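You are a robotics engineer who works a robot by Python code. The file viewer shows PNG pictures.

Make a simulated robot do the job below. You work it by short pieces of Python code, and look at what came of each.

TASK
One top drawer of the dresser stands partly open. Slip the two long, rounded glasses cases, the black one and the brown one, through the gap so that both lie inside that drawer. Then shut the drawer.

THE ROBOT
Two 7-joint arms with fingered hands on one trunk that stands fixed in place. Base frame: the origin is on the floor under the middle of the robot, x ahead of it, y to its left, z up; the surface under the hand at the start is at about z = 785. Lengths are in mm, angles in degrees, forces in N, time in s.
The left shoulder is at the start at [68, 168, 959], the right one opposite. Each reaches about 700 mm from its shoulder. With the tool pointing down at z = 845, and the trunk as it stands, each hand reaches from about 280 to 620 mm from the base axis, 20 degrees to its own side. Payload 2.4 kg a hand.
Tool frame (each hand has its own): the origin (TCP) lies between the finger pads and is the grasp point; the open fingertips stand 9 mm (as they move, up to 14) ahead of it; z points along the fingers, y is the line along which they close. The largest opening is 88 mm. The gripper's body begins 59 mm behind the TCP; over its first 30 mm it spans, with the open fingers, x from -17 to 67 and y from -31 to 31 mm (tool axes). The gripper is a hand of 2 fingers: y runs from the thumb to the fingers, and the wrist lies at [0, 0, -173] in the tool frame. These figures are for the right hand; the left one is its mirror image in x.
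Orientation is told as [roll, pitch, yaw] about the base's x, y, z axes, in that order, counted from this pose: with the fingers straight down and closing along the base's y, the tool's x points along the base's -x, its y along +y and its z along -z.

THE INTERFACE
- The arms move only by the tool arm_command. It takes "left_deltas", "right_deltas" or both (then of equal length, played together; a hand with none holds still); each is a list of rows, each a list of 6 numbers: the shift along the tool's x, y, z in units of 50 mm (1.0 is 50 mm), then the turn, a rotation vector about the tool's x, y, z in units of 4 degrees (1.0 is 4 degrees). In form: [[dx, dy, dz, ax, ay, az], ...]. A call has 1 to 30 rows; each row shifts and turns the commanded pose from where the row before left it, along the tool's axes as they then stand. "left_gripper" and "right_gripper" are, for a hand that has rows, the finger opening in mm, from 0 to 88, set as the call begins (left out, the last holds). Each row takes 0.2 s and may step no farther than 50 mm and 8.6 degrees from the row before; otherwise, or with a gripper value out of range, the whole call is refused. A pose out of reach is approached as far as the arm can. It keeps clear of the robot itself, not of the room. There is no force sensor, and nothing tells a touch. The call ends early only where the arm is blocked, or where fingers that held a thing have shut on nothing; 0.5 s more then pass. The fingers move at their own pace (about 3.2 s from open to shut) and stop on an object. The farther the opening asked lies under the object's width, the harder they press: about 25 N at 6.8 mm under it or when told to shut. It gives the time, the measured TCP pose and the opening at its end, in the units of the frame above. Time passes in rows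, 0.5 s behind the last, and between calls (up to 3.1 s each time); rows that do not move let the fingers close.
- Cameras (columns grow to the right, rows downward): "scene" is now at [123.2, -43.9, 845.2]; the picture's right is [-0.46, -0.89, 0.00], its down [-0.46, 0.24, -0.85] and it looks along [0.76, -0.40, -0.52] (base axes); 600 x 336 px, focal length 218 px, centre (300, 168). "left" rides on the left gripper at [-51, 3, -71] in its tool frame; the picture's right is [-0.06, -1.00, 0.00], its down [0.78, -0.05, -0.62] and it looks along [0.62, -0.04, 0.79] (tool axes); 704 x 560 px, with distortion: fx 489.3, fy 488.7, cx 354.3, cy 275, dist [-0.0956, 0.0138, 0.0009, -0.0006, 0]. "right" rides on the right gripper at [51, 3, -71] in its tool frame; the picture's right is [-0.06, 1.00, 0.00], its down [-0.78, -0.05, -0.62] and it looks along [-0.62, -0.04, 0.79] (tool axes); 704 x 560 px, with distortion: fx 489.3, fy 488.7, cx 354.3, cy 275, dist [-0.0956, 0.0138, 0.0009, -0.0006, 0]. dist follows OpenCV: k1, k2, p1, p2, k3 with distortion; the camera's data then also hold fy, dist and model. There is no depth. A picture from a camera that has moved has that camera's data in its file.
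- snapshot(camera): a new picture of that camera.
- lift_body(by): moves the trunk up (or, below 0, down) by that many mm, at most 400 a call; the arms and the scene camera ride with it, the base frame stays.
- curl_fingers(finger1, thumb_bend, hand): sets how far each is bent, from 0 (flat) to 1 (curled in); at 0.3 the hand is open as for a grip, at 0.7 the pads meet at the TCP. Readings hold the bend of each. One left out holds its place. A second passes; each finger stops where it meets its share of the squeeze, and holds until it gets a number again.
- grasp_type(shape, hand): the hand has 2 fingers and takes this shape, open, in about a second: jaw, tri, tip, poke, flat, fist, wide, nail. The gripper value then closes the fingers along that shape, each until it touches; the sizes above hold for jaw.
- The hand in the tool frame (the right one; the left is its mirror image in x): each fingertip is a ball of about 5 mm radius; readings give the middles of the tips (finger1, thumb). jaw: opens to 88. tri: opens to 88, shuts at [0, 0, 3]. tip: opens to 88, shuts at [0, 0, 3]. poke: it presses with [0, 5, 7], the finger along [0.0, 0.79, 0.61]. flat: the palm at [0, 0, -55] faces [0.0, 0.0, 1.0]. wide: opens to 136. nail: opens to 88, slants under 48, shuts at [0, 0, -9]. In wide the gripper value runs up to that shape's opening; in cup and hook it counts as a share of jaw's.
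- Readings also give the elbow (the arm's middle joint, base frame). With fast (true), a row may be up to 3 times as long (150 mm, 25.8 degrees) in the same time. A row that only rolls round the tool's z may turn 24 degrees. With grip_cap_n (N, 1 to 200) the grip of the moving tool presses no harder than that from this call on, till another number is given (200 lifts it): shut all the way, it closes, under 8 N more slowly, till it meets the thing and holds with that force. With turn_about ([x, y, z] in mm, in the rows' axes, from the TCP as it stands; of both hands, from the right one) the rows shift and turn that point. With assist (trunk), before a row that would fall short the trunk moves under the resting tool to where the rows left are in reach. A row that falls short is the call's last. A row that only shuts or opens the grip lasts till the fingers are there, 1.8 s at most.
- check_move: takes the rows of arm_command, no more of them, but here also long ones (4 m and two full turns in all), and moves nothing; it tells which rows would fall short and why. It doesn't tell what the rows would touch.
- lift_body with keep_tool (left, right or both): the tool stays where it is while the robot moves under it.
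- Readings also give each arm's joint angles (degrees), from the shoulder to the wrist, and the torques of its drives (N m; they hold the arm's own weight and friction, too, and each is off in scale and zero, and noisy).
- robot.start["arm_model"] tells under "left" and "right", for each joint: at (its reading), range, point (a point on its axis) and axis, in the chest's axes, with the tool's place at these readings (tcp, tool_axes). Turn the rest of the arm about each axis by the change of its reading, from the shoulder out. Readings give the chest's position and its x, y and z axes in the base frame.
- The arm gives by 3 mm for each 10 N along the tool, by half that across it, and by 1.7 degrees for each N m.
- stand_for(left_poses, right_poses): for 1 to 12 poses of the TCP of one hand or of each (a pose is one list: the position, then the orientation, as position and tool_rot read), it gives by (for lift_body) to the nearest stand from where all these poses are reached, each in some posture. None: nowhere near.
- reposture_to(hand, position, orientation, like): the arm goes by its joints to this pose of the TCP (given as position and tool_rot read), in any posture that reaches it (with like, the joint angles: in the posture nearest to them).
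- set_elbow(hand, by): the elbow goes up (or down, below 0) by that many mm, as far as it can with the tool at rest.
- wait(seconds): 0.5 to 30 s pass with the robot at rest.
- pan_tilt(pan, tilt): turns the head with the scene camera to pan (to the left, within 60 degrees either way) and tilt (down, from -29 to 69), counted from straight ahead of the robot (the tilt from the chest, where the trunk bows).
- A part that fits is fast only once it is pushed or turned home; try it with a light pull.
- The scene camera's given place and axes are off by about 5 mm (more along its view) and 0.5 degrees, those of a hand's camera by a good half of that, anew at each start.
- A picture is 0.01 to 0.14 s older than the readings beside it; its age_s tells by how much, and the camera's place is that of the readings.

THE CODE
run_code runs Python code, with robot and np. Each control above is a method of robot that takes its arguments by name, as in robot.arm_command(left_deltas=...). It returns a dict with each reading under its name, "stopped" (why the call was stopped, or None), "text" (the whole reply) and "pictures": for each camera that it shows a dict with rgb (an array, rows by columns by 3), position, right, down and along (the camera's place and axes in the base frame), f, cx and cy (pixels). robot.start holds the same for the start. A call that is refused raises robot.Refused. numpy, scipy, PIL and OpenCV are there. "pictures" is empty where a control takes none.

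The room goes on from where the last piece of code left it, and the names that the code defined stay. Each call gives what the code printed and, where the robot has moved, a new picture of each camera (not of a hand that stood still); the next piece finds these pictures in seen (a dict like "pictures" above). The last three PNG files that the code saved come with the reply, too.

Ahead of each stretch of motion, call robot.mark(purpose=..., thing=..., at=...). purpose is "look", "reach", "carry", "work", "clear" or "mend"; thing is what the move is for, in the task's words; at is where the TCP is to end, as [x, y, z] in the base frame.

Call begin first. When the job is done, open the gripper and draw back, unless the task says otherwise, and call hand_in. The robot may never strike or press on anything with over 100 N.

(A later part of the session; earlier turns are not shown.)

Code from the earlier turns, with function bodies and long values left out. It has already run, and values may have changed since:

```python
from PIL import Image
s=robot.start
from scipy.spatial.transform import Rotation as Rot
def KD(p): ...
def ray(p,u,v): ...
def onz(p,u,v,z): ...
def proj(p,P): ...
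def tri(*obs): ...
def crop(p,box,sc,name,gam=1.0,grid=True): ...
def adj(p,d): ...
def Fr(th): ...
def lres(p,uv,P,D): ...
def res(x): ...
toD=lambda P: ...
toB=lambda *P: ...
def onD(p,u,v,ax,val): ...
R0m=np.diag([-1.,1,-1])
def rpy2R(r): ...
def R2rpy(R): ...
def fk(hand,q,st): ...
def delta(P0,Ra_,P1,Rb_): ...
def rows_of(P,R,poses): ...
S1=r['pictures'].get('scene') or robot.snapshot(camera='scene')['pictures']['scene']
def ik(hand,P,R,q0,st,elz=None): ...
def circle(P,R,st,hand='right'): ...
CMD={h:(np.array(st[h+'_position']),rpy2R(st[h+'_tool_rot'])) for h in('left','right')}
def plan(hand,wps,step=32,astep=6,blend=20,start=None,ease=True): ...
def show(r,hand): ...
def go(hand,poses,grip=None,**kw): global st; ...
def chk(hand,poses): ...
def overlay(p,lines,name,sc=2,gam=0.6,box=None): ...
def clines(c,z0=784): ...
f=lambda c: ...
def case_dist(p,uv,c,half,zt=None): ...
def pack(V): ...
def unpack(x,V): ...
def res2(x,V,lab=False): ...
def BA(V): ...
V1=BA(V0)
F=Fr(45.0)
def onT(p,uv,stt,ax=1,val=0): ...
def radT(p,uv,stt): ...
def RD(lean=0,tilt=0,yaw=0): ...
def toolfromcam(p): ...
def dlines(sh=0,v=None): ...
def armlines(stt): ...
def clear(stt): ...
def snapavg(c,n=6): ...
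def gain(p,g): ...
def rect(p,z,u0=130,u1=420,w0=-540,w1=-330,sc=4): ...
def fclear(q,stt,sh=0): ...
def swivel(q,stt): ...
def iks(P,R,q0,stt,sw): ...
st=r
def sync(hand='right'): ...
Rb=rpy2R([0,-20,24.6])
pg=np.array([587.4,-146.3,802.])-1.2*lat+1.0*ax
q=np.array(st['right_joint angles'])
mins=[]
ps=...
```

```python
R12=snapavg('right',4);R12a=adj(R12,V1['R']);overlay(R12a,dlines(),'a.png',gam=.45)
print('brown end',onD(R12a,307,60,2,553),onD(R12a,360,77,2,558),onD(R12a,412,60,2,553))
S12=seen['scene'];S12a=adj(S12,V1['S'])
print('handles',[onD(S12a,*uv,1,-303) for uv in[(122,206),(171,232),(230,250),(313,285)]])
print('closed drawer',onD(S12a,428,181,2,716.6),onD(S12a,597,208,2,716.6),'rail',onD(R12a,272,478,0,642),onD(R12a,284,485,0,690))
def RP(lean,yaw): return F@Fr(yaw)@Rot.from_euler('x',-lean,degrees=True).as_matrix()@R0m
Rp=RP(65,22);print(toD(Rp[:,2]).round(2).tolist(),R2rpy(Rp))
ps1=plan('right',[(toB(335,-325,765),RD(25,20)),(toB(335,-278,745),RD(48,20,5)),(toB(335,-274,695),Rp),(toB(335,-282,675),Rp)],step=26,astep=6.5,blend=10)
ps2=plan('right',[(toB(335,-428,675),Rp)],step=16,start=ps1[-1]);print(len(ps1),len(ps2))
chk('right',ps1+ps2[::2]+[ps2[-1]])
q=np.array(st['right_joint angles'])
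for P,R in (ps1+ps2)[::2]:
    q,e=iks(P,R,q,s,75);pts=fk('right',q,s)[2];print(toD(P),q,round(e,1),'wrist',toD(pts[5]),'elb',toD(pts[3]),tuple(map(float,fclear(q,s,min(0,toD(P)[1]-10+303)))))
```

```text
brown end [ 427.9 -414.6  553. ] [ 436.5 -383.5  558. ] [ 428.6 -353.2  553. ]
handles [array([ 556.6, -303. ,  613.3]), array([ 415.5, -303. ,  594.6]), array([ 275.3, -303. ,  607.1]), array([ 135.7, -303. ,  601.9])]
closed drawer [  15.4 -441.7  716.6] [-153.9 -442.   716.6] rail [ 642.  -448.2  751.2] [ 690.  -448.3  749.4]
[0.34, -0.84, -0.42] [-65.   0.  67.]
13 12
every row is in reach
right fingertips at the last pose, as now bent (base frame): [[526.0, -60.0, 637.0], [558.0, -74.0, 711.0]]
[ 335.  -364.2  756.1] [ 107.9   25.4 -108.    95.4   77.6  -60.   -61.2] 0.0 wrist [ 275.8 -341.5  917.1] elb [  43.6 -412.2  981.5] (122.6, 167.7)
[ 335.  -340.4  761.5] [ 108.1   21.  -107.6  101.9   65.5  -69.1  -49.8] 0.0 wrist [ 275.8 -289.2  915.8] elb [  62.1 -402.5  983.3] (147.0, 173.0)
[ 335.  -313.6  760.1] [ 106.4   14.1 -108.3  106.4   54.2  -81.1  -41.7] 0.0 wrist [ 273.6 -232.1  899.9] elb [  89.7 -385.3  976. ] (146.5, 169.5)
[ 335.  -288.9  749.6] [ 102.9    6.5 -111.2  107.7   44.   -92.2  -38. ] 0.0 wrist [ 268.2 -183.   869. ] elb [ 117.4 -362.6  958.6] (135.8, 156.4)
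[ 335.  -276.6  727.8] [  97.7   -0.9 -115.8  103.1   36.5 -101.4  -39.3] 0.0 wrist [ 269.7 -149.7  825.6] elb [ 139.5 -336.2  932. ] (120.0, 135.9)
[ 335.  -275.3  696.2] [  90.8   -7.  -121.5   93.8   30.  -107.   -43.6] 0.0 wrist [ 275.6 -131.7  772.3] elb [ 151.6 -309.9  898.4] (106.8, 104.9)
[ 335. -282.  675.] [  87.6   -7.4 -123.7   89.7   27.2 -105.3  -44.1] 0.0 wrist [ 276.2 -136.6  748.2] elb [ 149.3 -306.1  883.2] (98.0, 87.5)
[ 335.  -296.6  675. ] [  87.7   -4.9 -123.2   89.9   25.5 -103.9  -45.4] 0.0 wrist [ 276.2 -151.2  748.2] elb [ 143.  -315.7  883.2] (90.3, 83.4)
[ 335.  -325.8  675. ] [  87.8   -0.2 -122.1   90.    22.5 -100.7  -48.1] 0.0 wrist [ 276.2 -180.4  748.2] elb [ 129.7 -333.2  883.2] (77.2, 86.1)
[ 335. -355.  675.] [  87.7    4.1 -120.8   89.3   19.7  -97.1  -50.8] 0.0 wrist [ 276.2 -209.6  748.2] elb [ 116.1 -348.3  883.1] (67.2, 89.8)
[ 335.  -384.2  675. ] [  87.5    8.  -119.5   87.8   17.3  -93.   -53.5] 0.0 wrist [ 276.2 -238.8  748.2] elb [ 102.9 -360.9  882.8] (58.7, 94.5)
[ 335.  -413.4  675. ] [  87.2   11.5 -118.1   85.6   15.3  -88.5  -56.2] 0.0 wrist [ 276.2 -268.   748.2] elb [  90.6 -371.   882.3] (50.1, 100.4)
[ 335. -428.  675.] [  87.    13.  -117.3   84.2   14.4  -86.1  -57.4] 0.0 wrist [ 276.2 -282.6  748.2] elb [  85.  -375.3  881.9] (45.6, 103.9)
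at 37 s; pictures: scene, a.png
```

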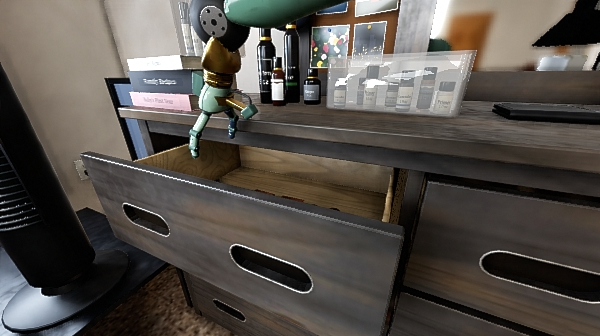

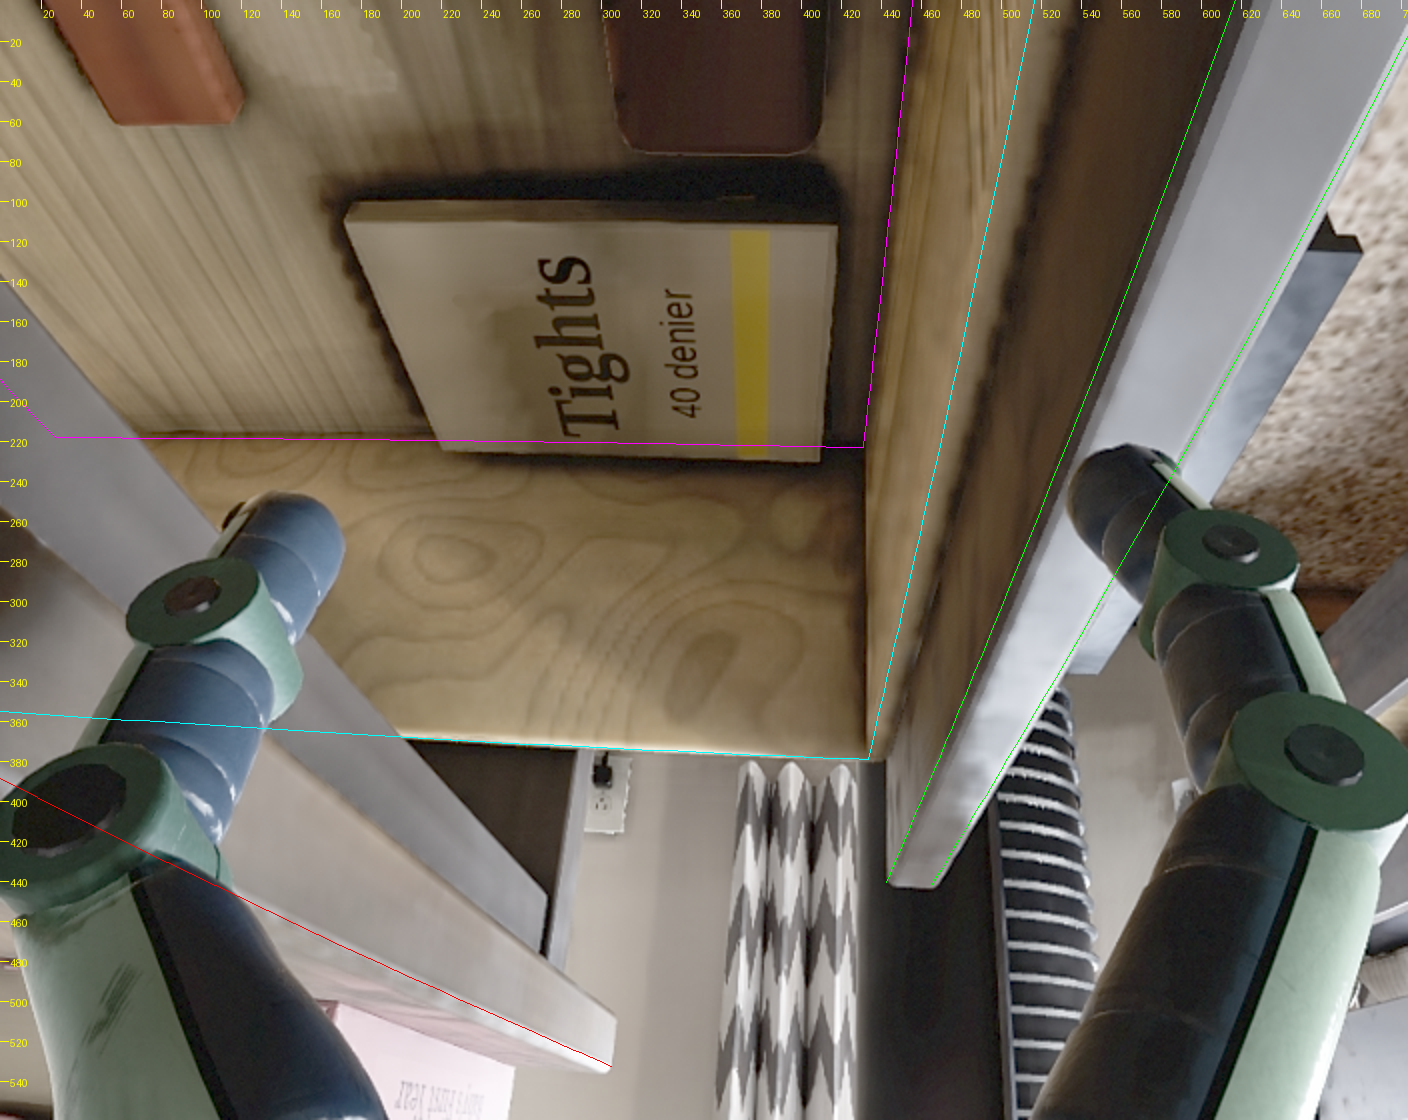

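```python
Rp=RP(60,22)
ps1=plan('right',[(toB(330,-325,766),RD(24,20)),(toB(322,-278,745),RD(45,20,3)),(toB(318,-273,697),Rp),(toB(318,-283,675),Rp)],step=26,astep=6.5,blend=10)
ps2=plan('right',[(toB(318,-429,675),Rp)],step=15,start=ps1[-1]);print(len(ps1),len(ps2))
robot.mark(purpose="reach",thing="drawer",at=[float(v) for v in ps1[-1][0].round()])
r=go('right',ps1,grip=0)
if r['stopped'] is None and np.linalg.norm(np.array(r['right_position'])-CMD['right'][0])<8:
    robot.mark(purpose="work",thing="drawer",at=[float(v) for v in toB(318,-434,675).round()])
    r=go('right',ps2)
```

```text
12 12
t 39.9 stopped None pos [424.2, 26.6, 675.7] D [ 318.8 -281.1  675.7] rot [-60.1, 0.0, 66.9] err [-0.8  1.9  0.7]
 grip 0.0 [[0.0, 3.3, 4.6], [-0.1, -8.3, 3.4]] elbowD [ 160.8 -301.2  925.8] chest [52.7, -0.6, 961.7]
 q [98.2, -10.1, -131.3, 97.6, 41.7, -99.1, -33.0] tau [9.17, -0.86, 3.14, 0.35, -0.06, -0.13, 0.04]
 !! right joints allow a turn about the tool's z of [280.0, -150.0]
t 42.8 stopped None pos [527.9, -78.5, 675.2] D [ 317.8 -428.8  675.2] rot [-59.8, 0.0, 67.1] err [-0.3 -0.   0.2]
 grip 0.7 [[-0.3, 3.8, 2.9], [-0.2, -0.2, -2.1]] elbowD [  82.9 -387.3  916.5] chest [52.6, -0.8, 962.1]
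 q [95.5, 14.0, -125.9, 91.9, 24.4, -83.2, -50.9] tau [11.83, 1.95, 2.84, -1.39, -0.42, -0.85, 0.05]
 !! right joints allow a turn about the tool's z of [300.0, -130.0]
at 43 s; pictures: scene, right
```

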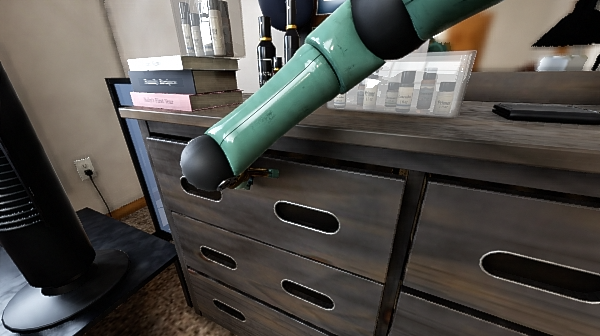

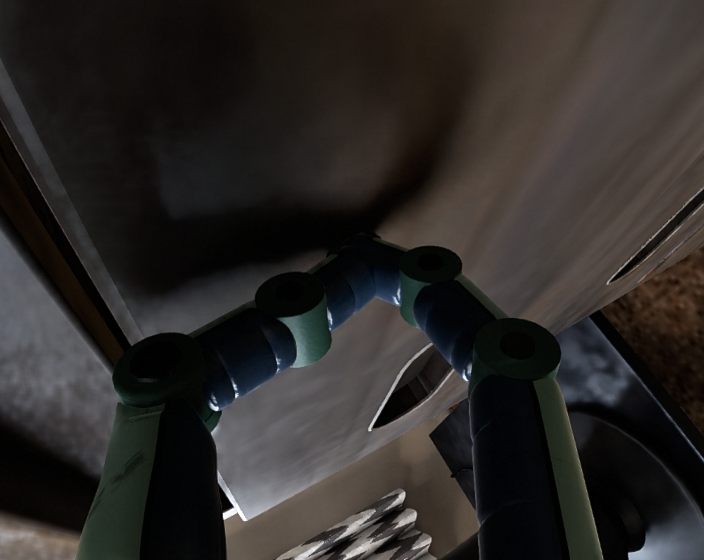

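```python
S13=snapavg('scene',6);S13a=adj(S13,V1['S'])
crop(S13,(300,140,500,320),7,'a.png',.6)
def edgew(p,xs,w0=-438):
    out=[]
    line=proj(p,np.array([toB(u,w0,716.6) for u in np.linspace(640,-200,200)]))
    g=p['rgb'].mean(2)
    for x in xs:
        y0=int(round(np.interp(x,line[:,0],line[:,1])));c=g[y0-3:y0+4,x];i=int(np.argmax(c))
        if 0<i<6:
            y=y0-3+i+.5*(c[i-1]-c[i+1])/(c[i-1]-2*c[i]+c[i+1]);out.append(onD(p,x,y,2,716.6)[1])
    return np.round([np.median(out),np.std(out),len(out)],1)
print(edgew(S13a,range(330,400)),edgew(S13a,range(432,500)),edgew(S13a,range(500,590)))
R13=snapavg('right',3);crop(R13,(0,200,400,560),3,'b.png',.55)
```

```text
[-429.8    0.6   40. ] [-438.6    0.8   68. ] [-438.4    0.6   90. ]
at 43 s; pictures: a.png, b.png
```

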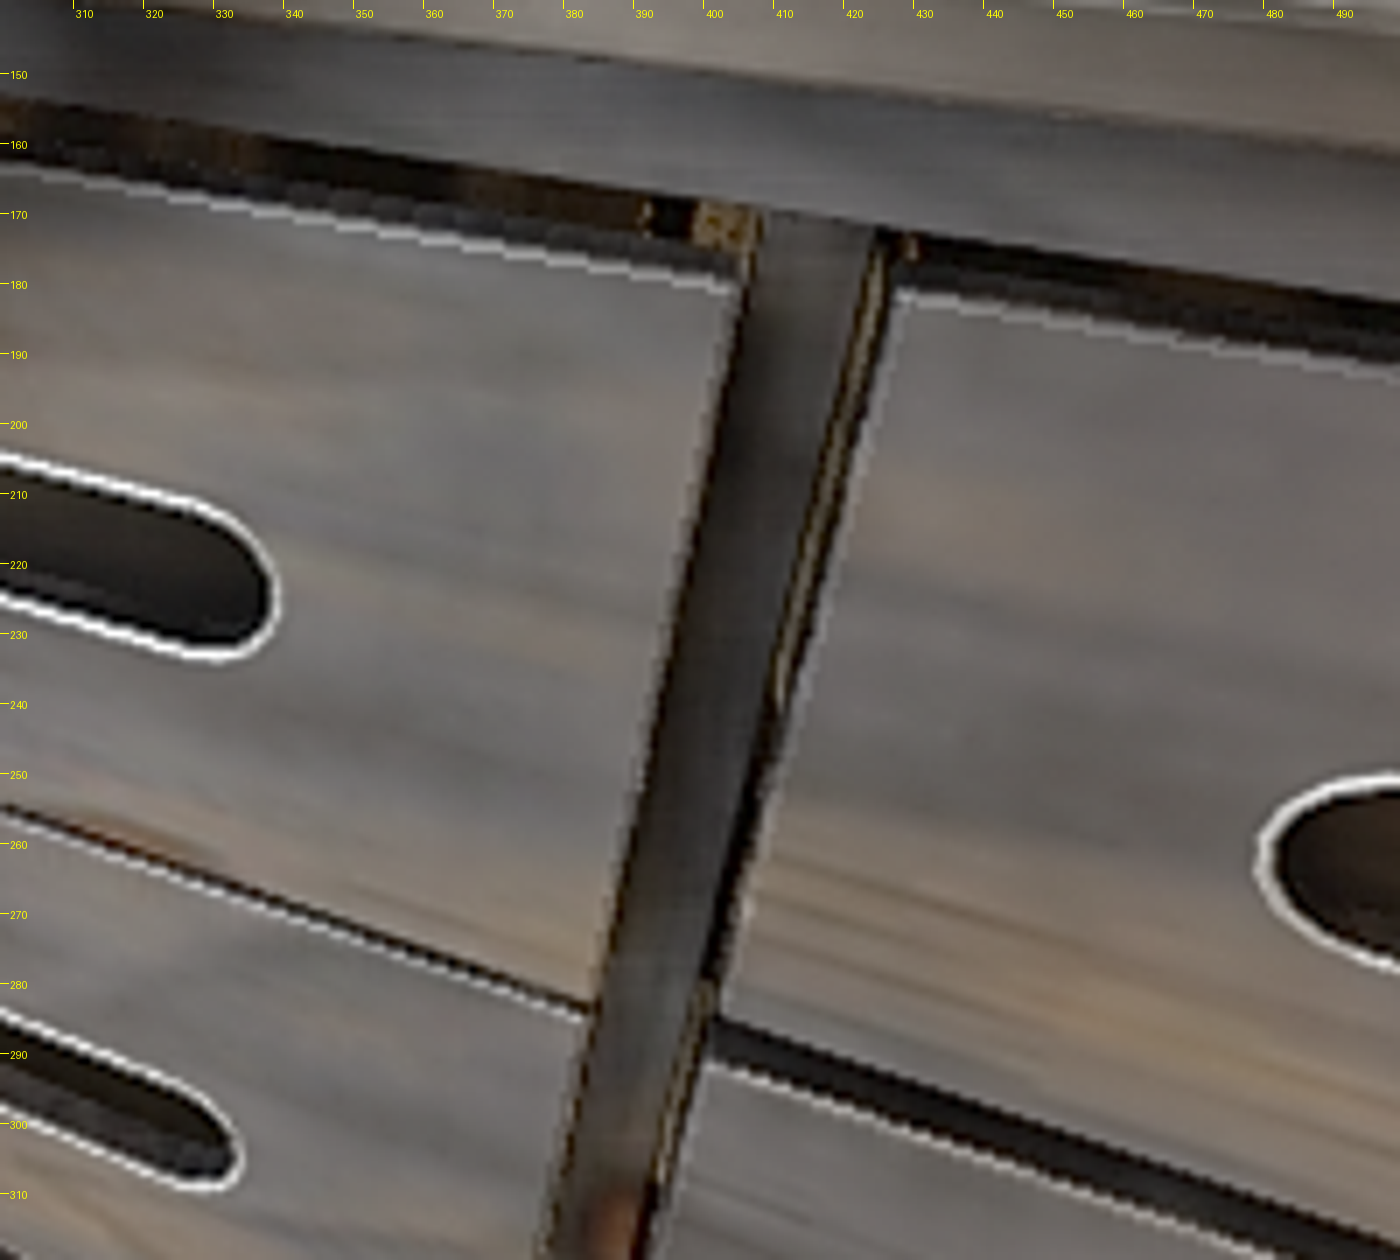

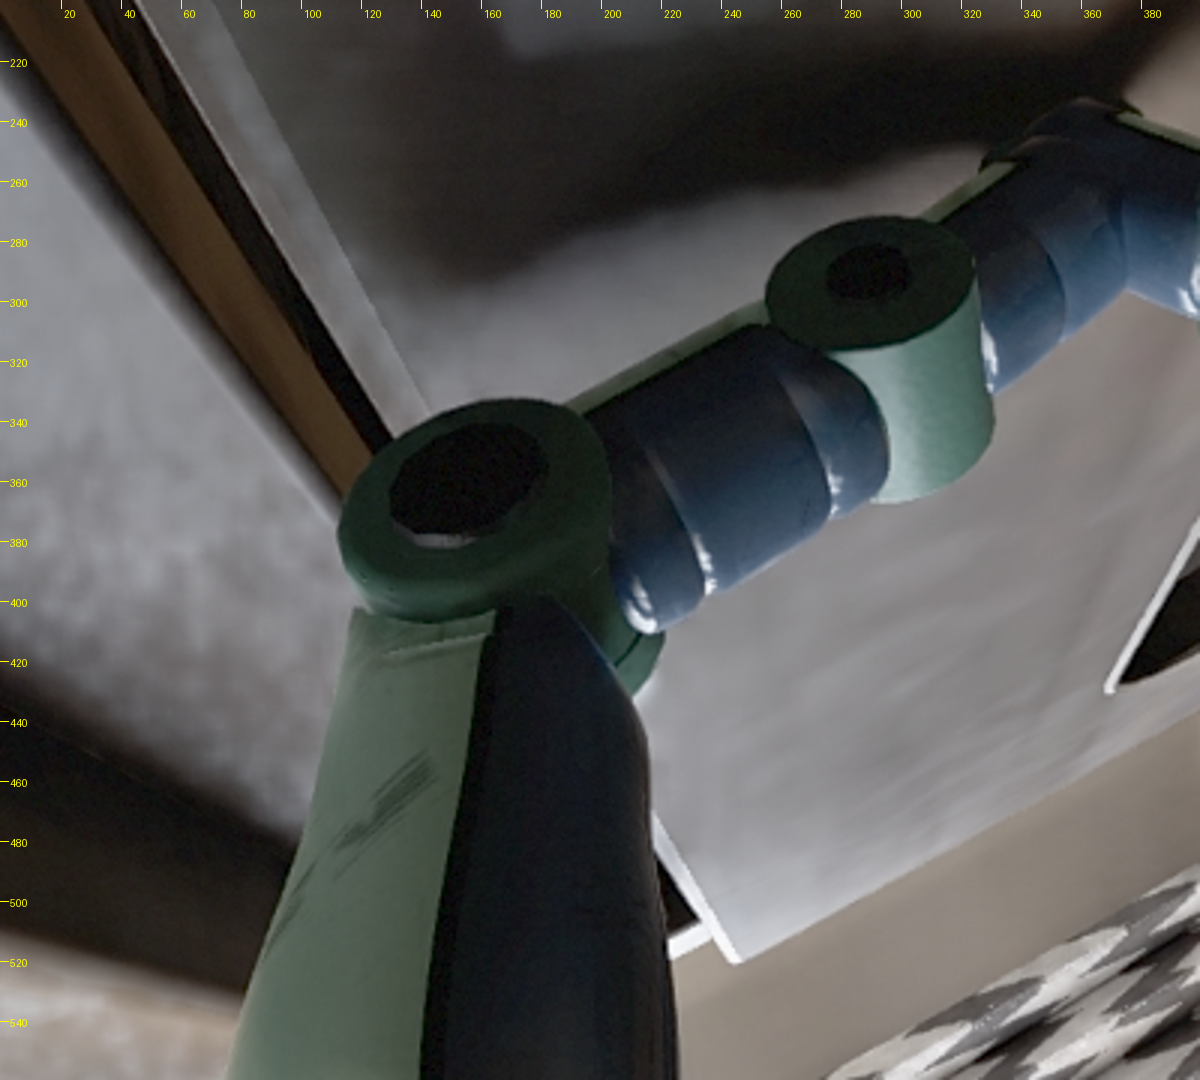

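```python
robot.mark(purpose="work",thing="drawer",at=[float(v) for v in toB(318,-439.5,675).round()])
r=go('right',[(toB(318,w,675),Rp) for w in(-432.5,-436.5,-439.7)])
S14=snapavg('scene',6);S14a=adj(S14,V1['S'])
print(edgew(S14a,range(330,400)),edgew(S14a,range(432,500)),edgew(S14a,range(500,590)))
crop(S14,(300,140,500,320),7,'a.png',.6)
```

```text
t 43.9 stopped None pos [534.6, -83.2, 676.0] D [ 319.2 -436.9  676. ] rot [-60.0, -0.1, 67.0] err [-1.2  2.9  1. ]
 grip 2.7 [[-0.3, 3.8, 2.9], [-0.3, -3.4, -0.1]] elbowD [  80.9 -387.6  920. ] chest [51.5, 0.6, 963.1]
 q [95.7, 14.9, -126.0, 90.8, 24.1, -81.5, -51.6] tau [10.5, 2.01, 2.42, -1.97, -0.35, -0.5, 0.04]
 !! right joints allow a turn about the tool's z of [310.0, -130.0]
[-438.4    1.    70. ] [-438.5    0.7   68. ] [-438.4    0.6   90. ]
at 44 s; pictures: scene, right, a.png
```

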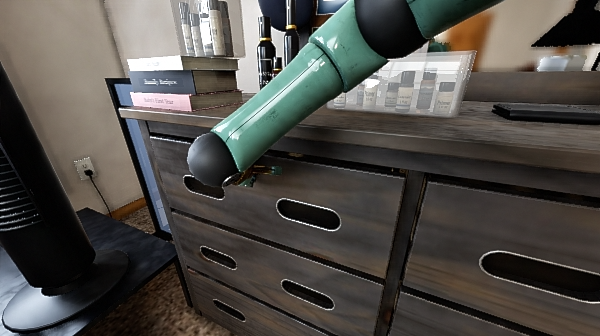

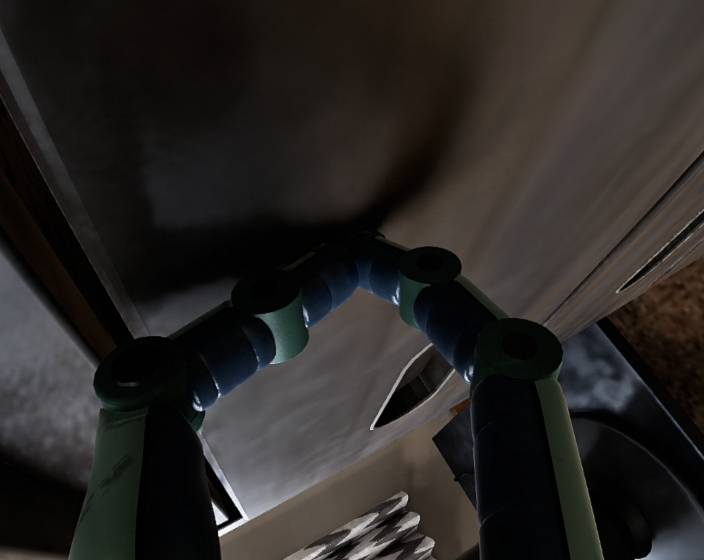

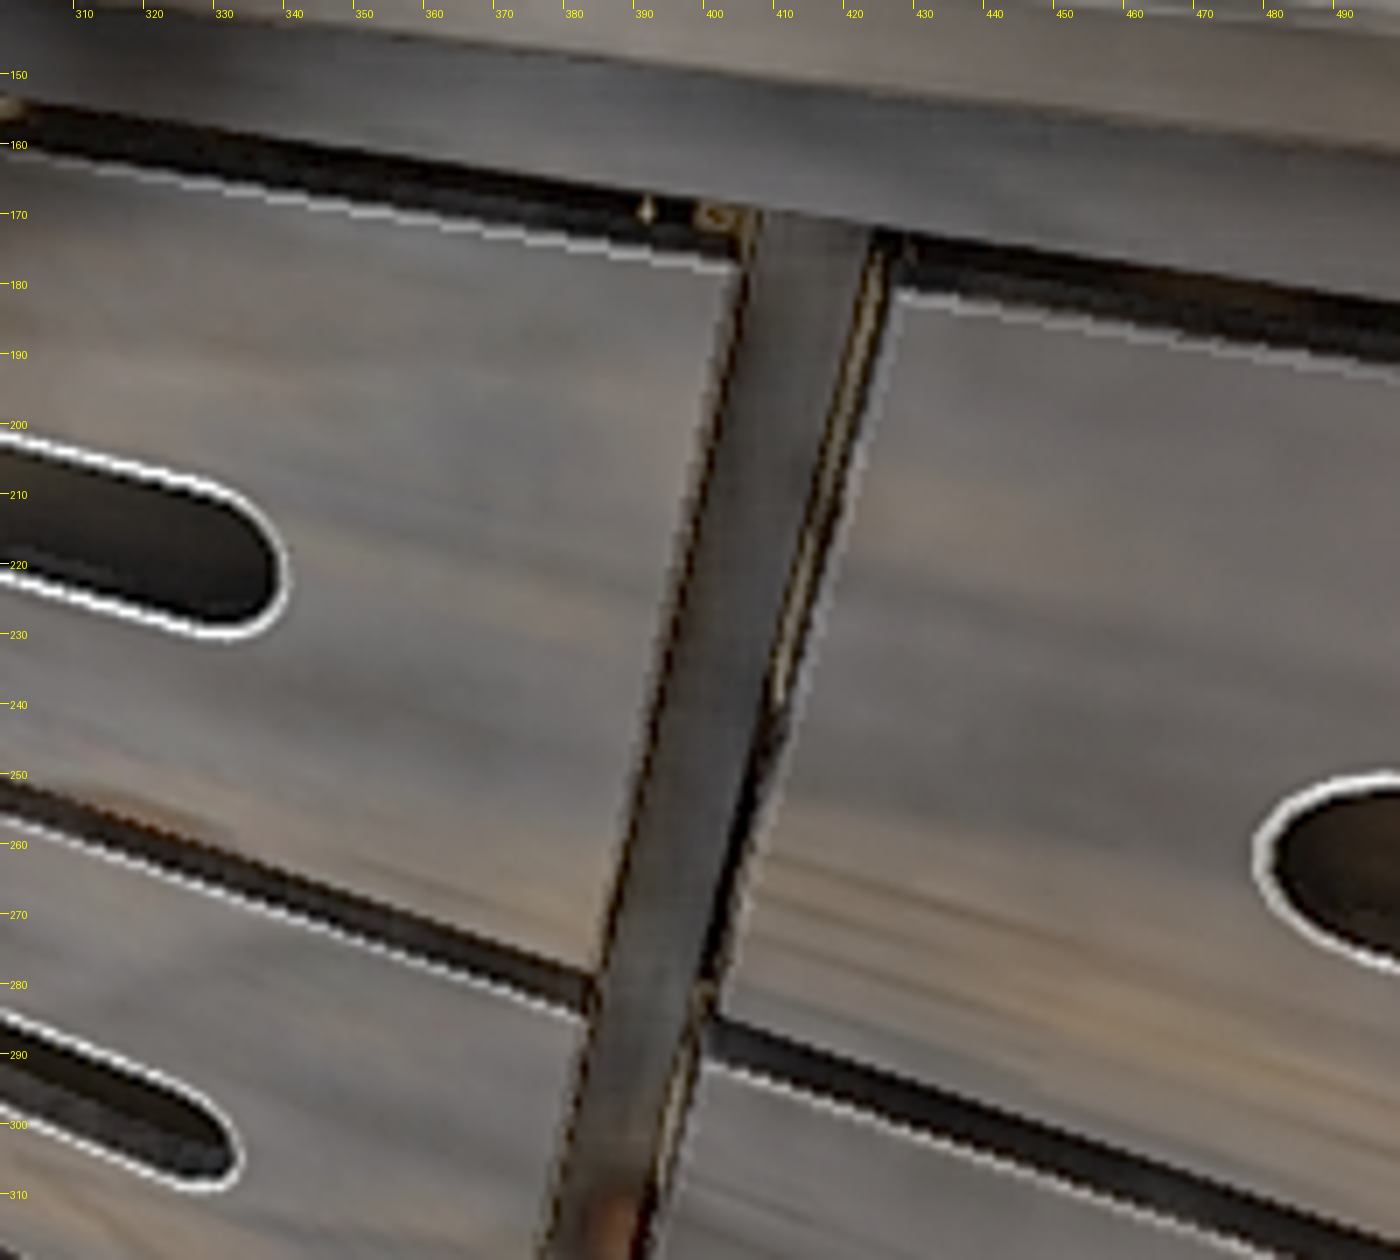

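```python
robot.mark(purpose="clear",thing="drawer",at=[float(v) for v in toB(295,-300,800).round()])
ps=plan('right',[(toB(314,-370,690),Rp),(toB(295,-300,800),RD(35,18,2))],step=24,blend=15)
r=go('right',ps,grip=88)
S15=snapavg('scene',6);S15a=adj(S15,V1['S'])
print(edgew(S15a,range(180,300)),edgew(S15a,range(330,400)),edgew(S15a,range(432,500)))
Image.fromarray(np.vstack([S1['rgb'],S15['rgb'].astype(np.uint8)])).resize((1200,1344),Image.LANCZOS).save('a.png')
```

```text
t 46.5 stopped None pos [421.4, -3.8, 801.6] D [ 295.3 -300.7  801.6] rot [-36.5, -14.8, 57.6] err [ 0.7 -0.3  1.6]
 grip 87.7 [[0.3, 48.4, 3.7], [-0.4, -48.5, 3.3]] elbowD [  74.4 -396.4  968.7] chest [51.9, 0.2, 963.4]
 q [104.0, 18.3, -97.7, 119.9, 53.4, -99.5, -41.9] tau [9.6, -0.47, 3.93, 0.36, -0.15, -0.13, 0.04]
 !! right joints allow a turn about the tool's z of [230.0, -150.0]
[-440.     1.2  120. ] [-438.5    1.    70. ] [-438.6    0.8   68. ]
at 46 s; pictures: scene, right, a.png
```

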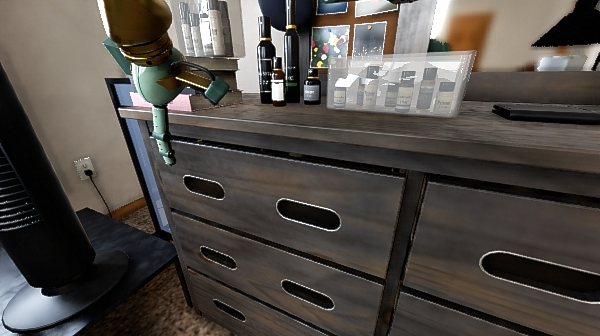

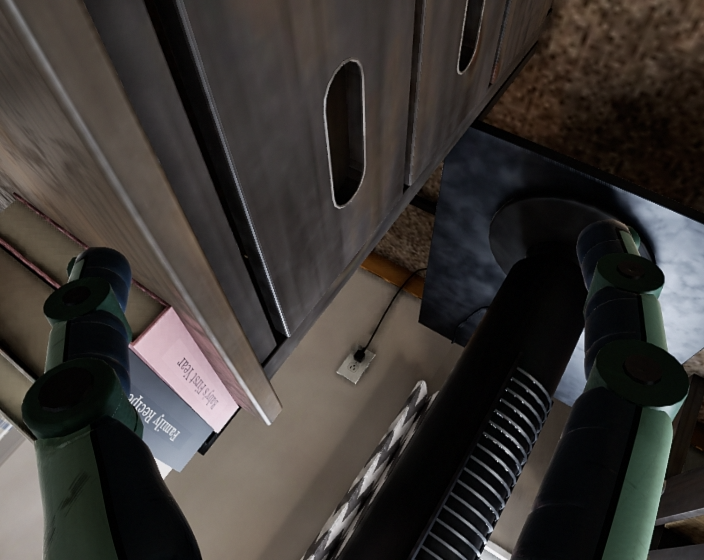

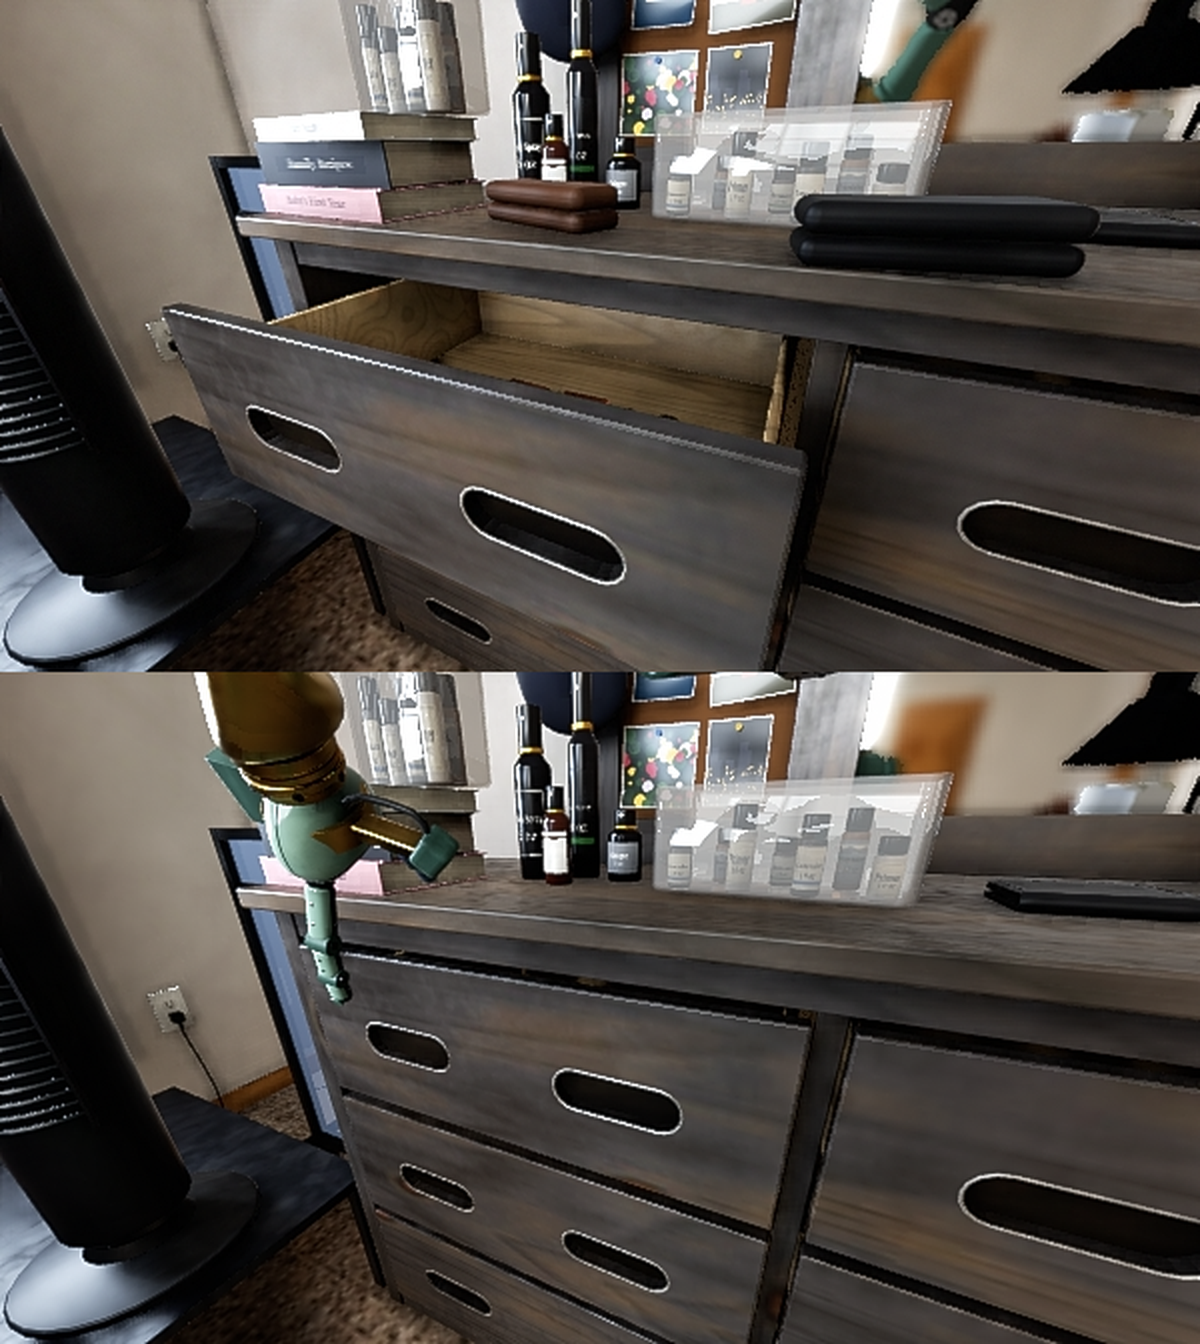

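Request:
hand_in()

```text
Handed in.
```

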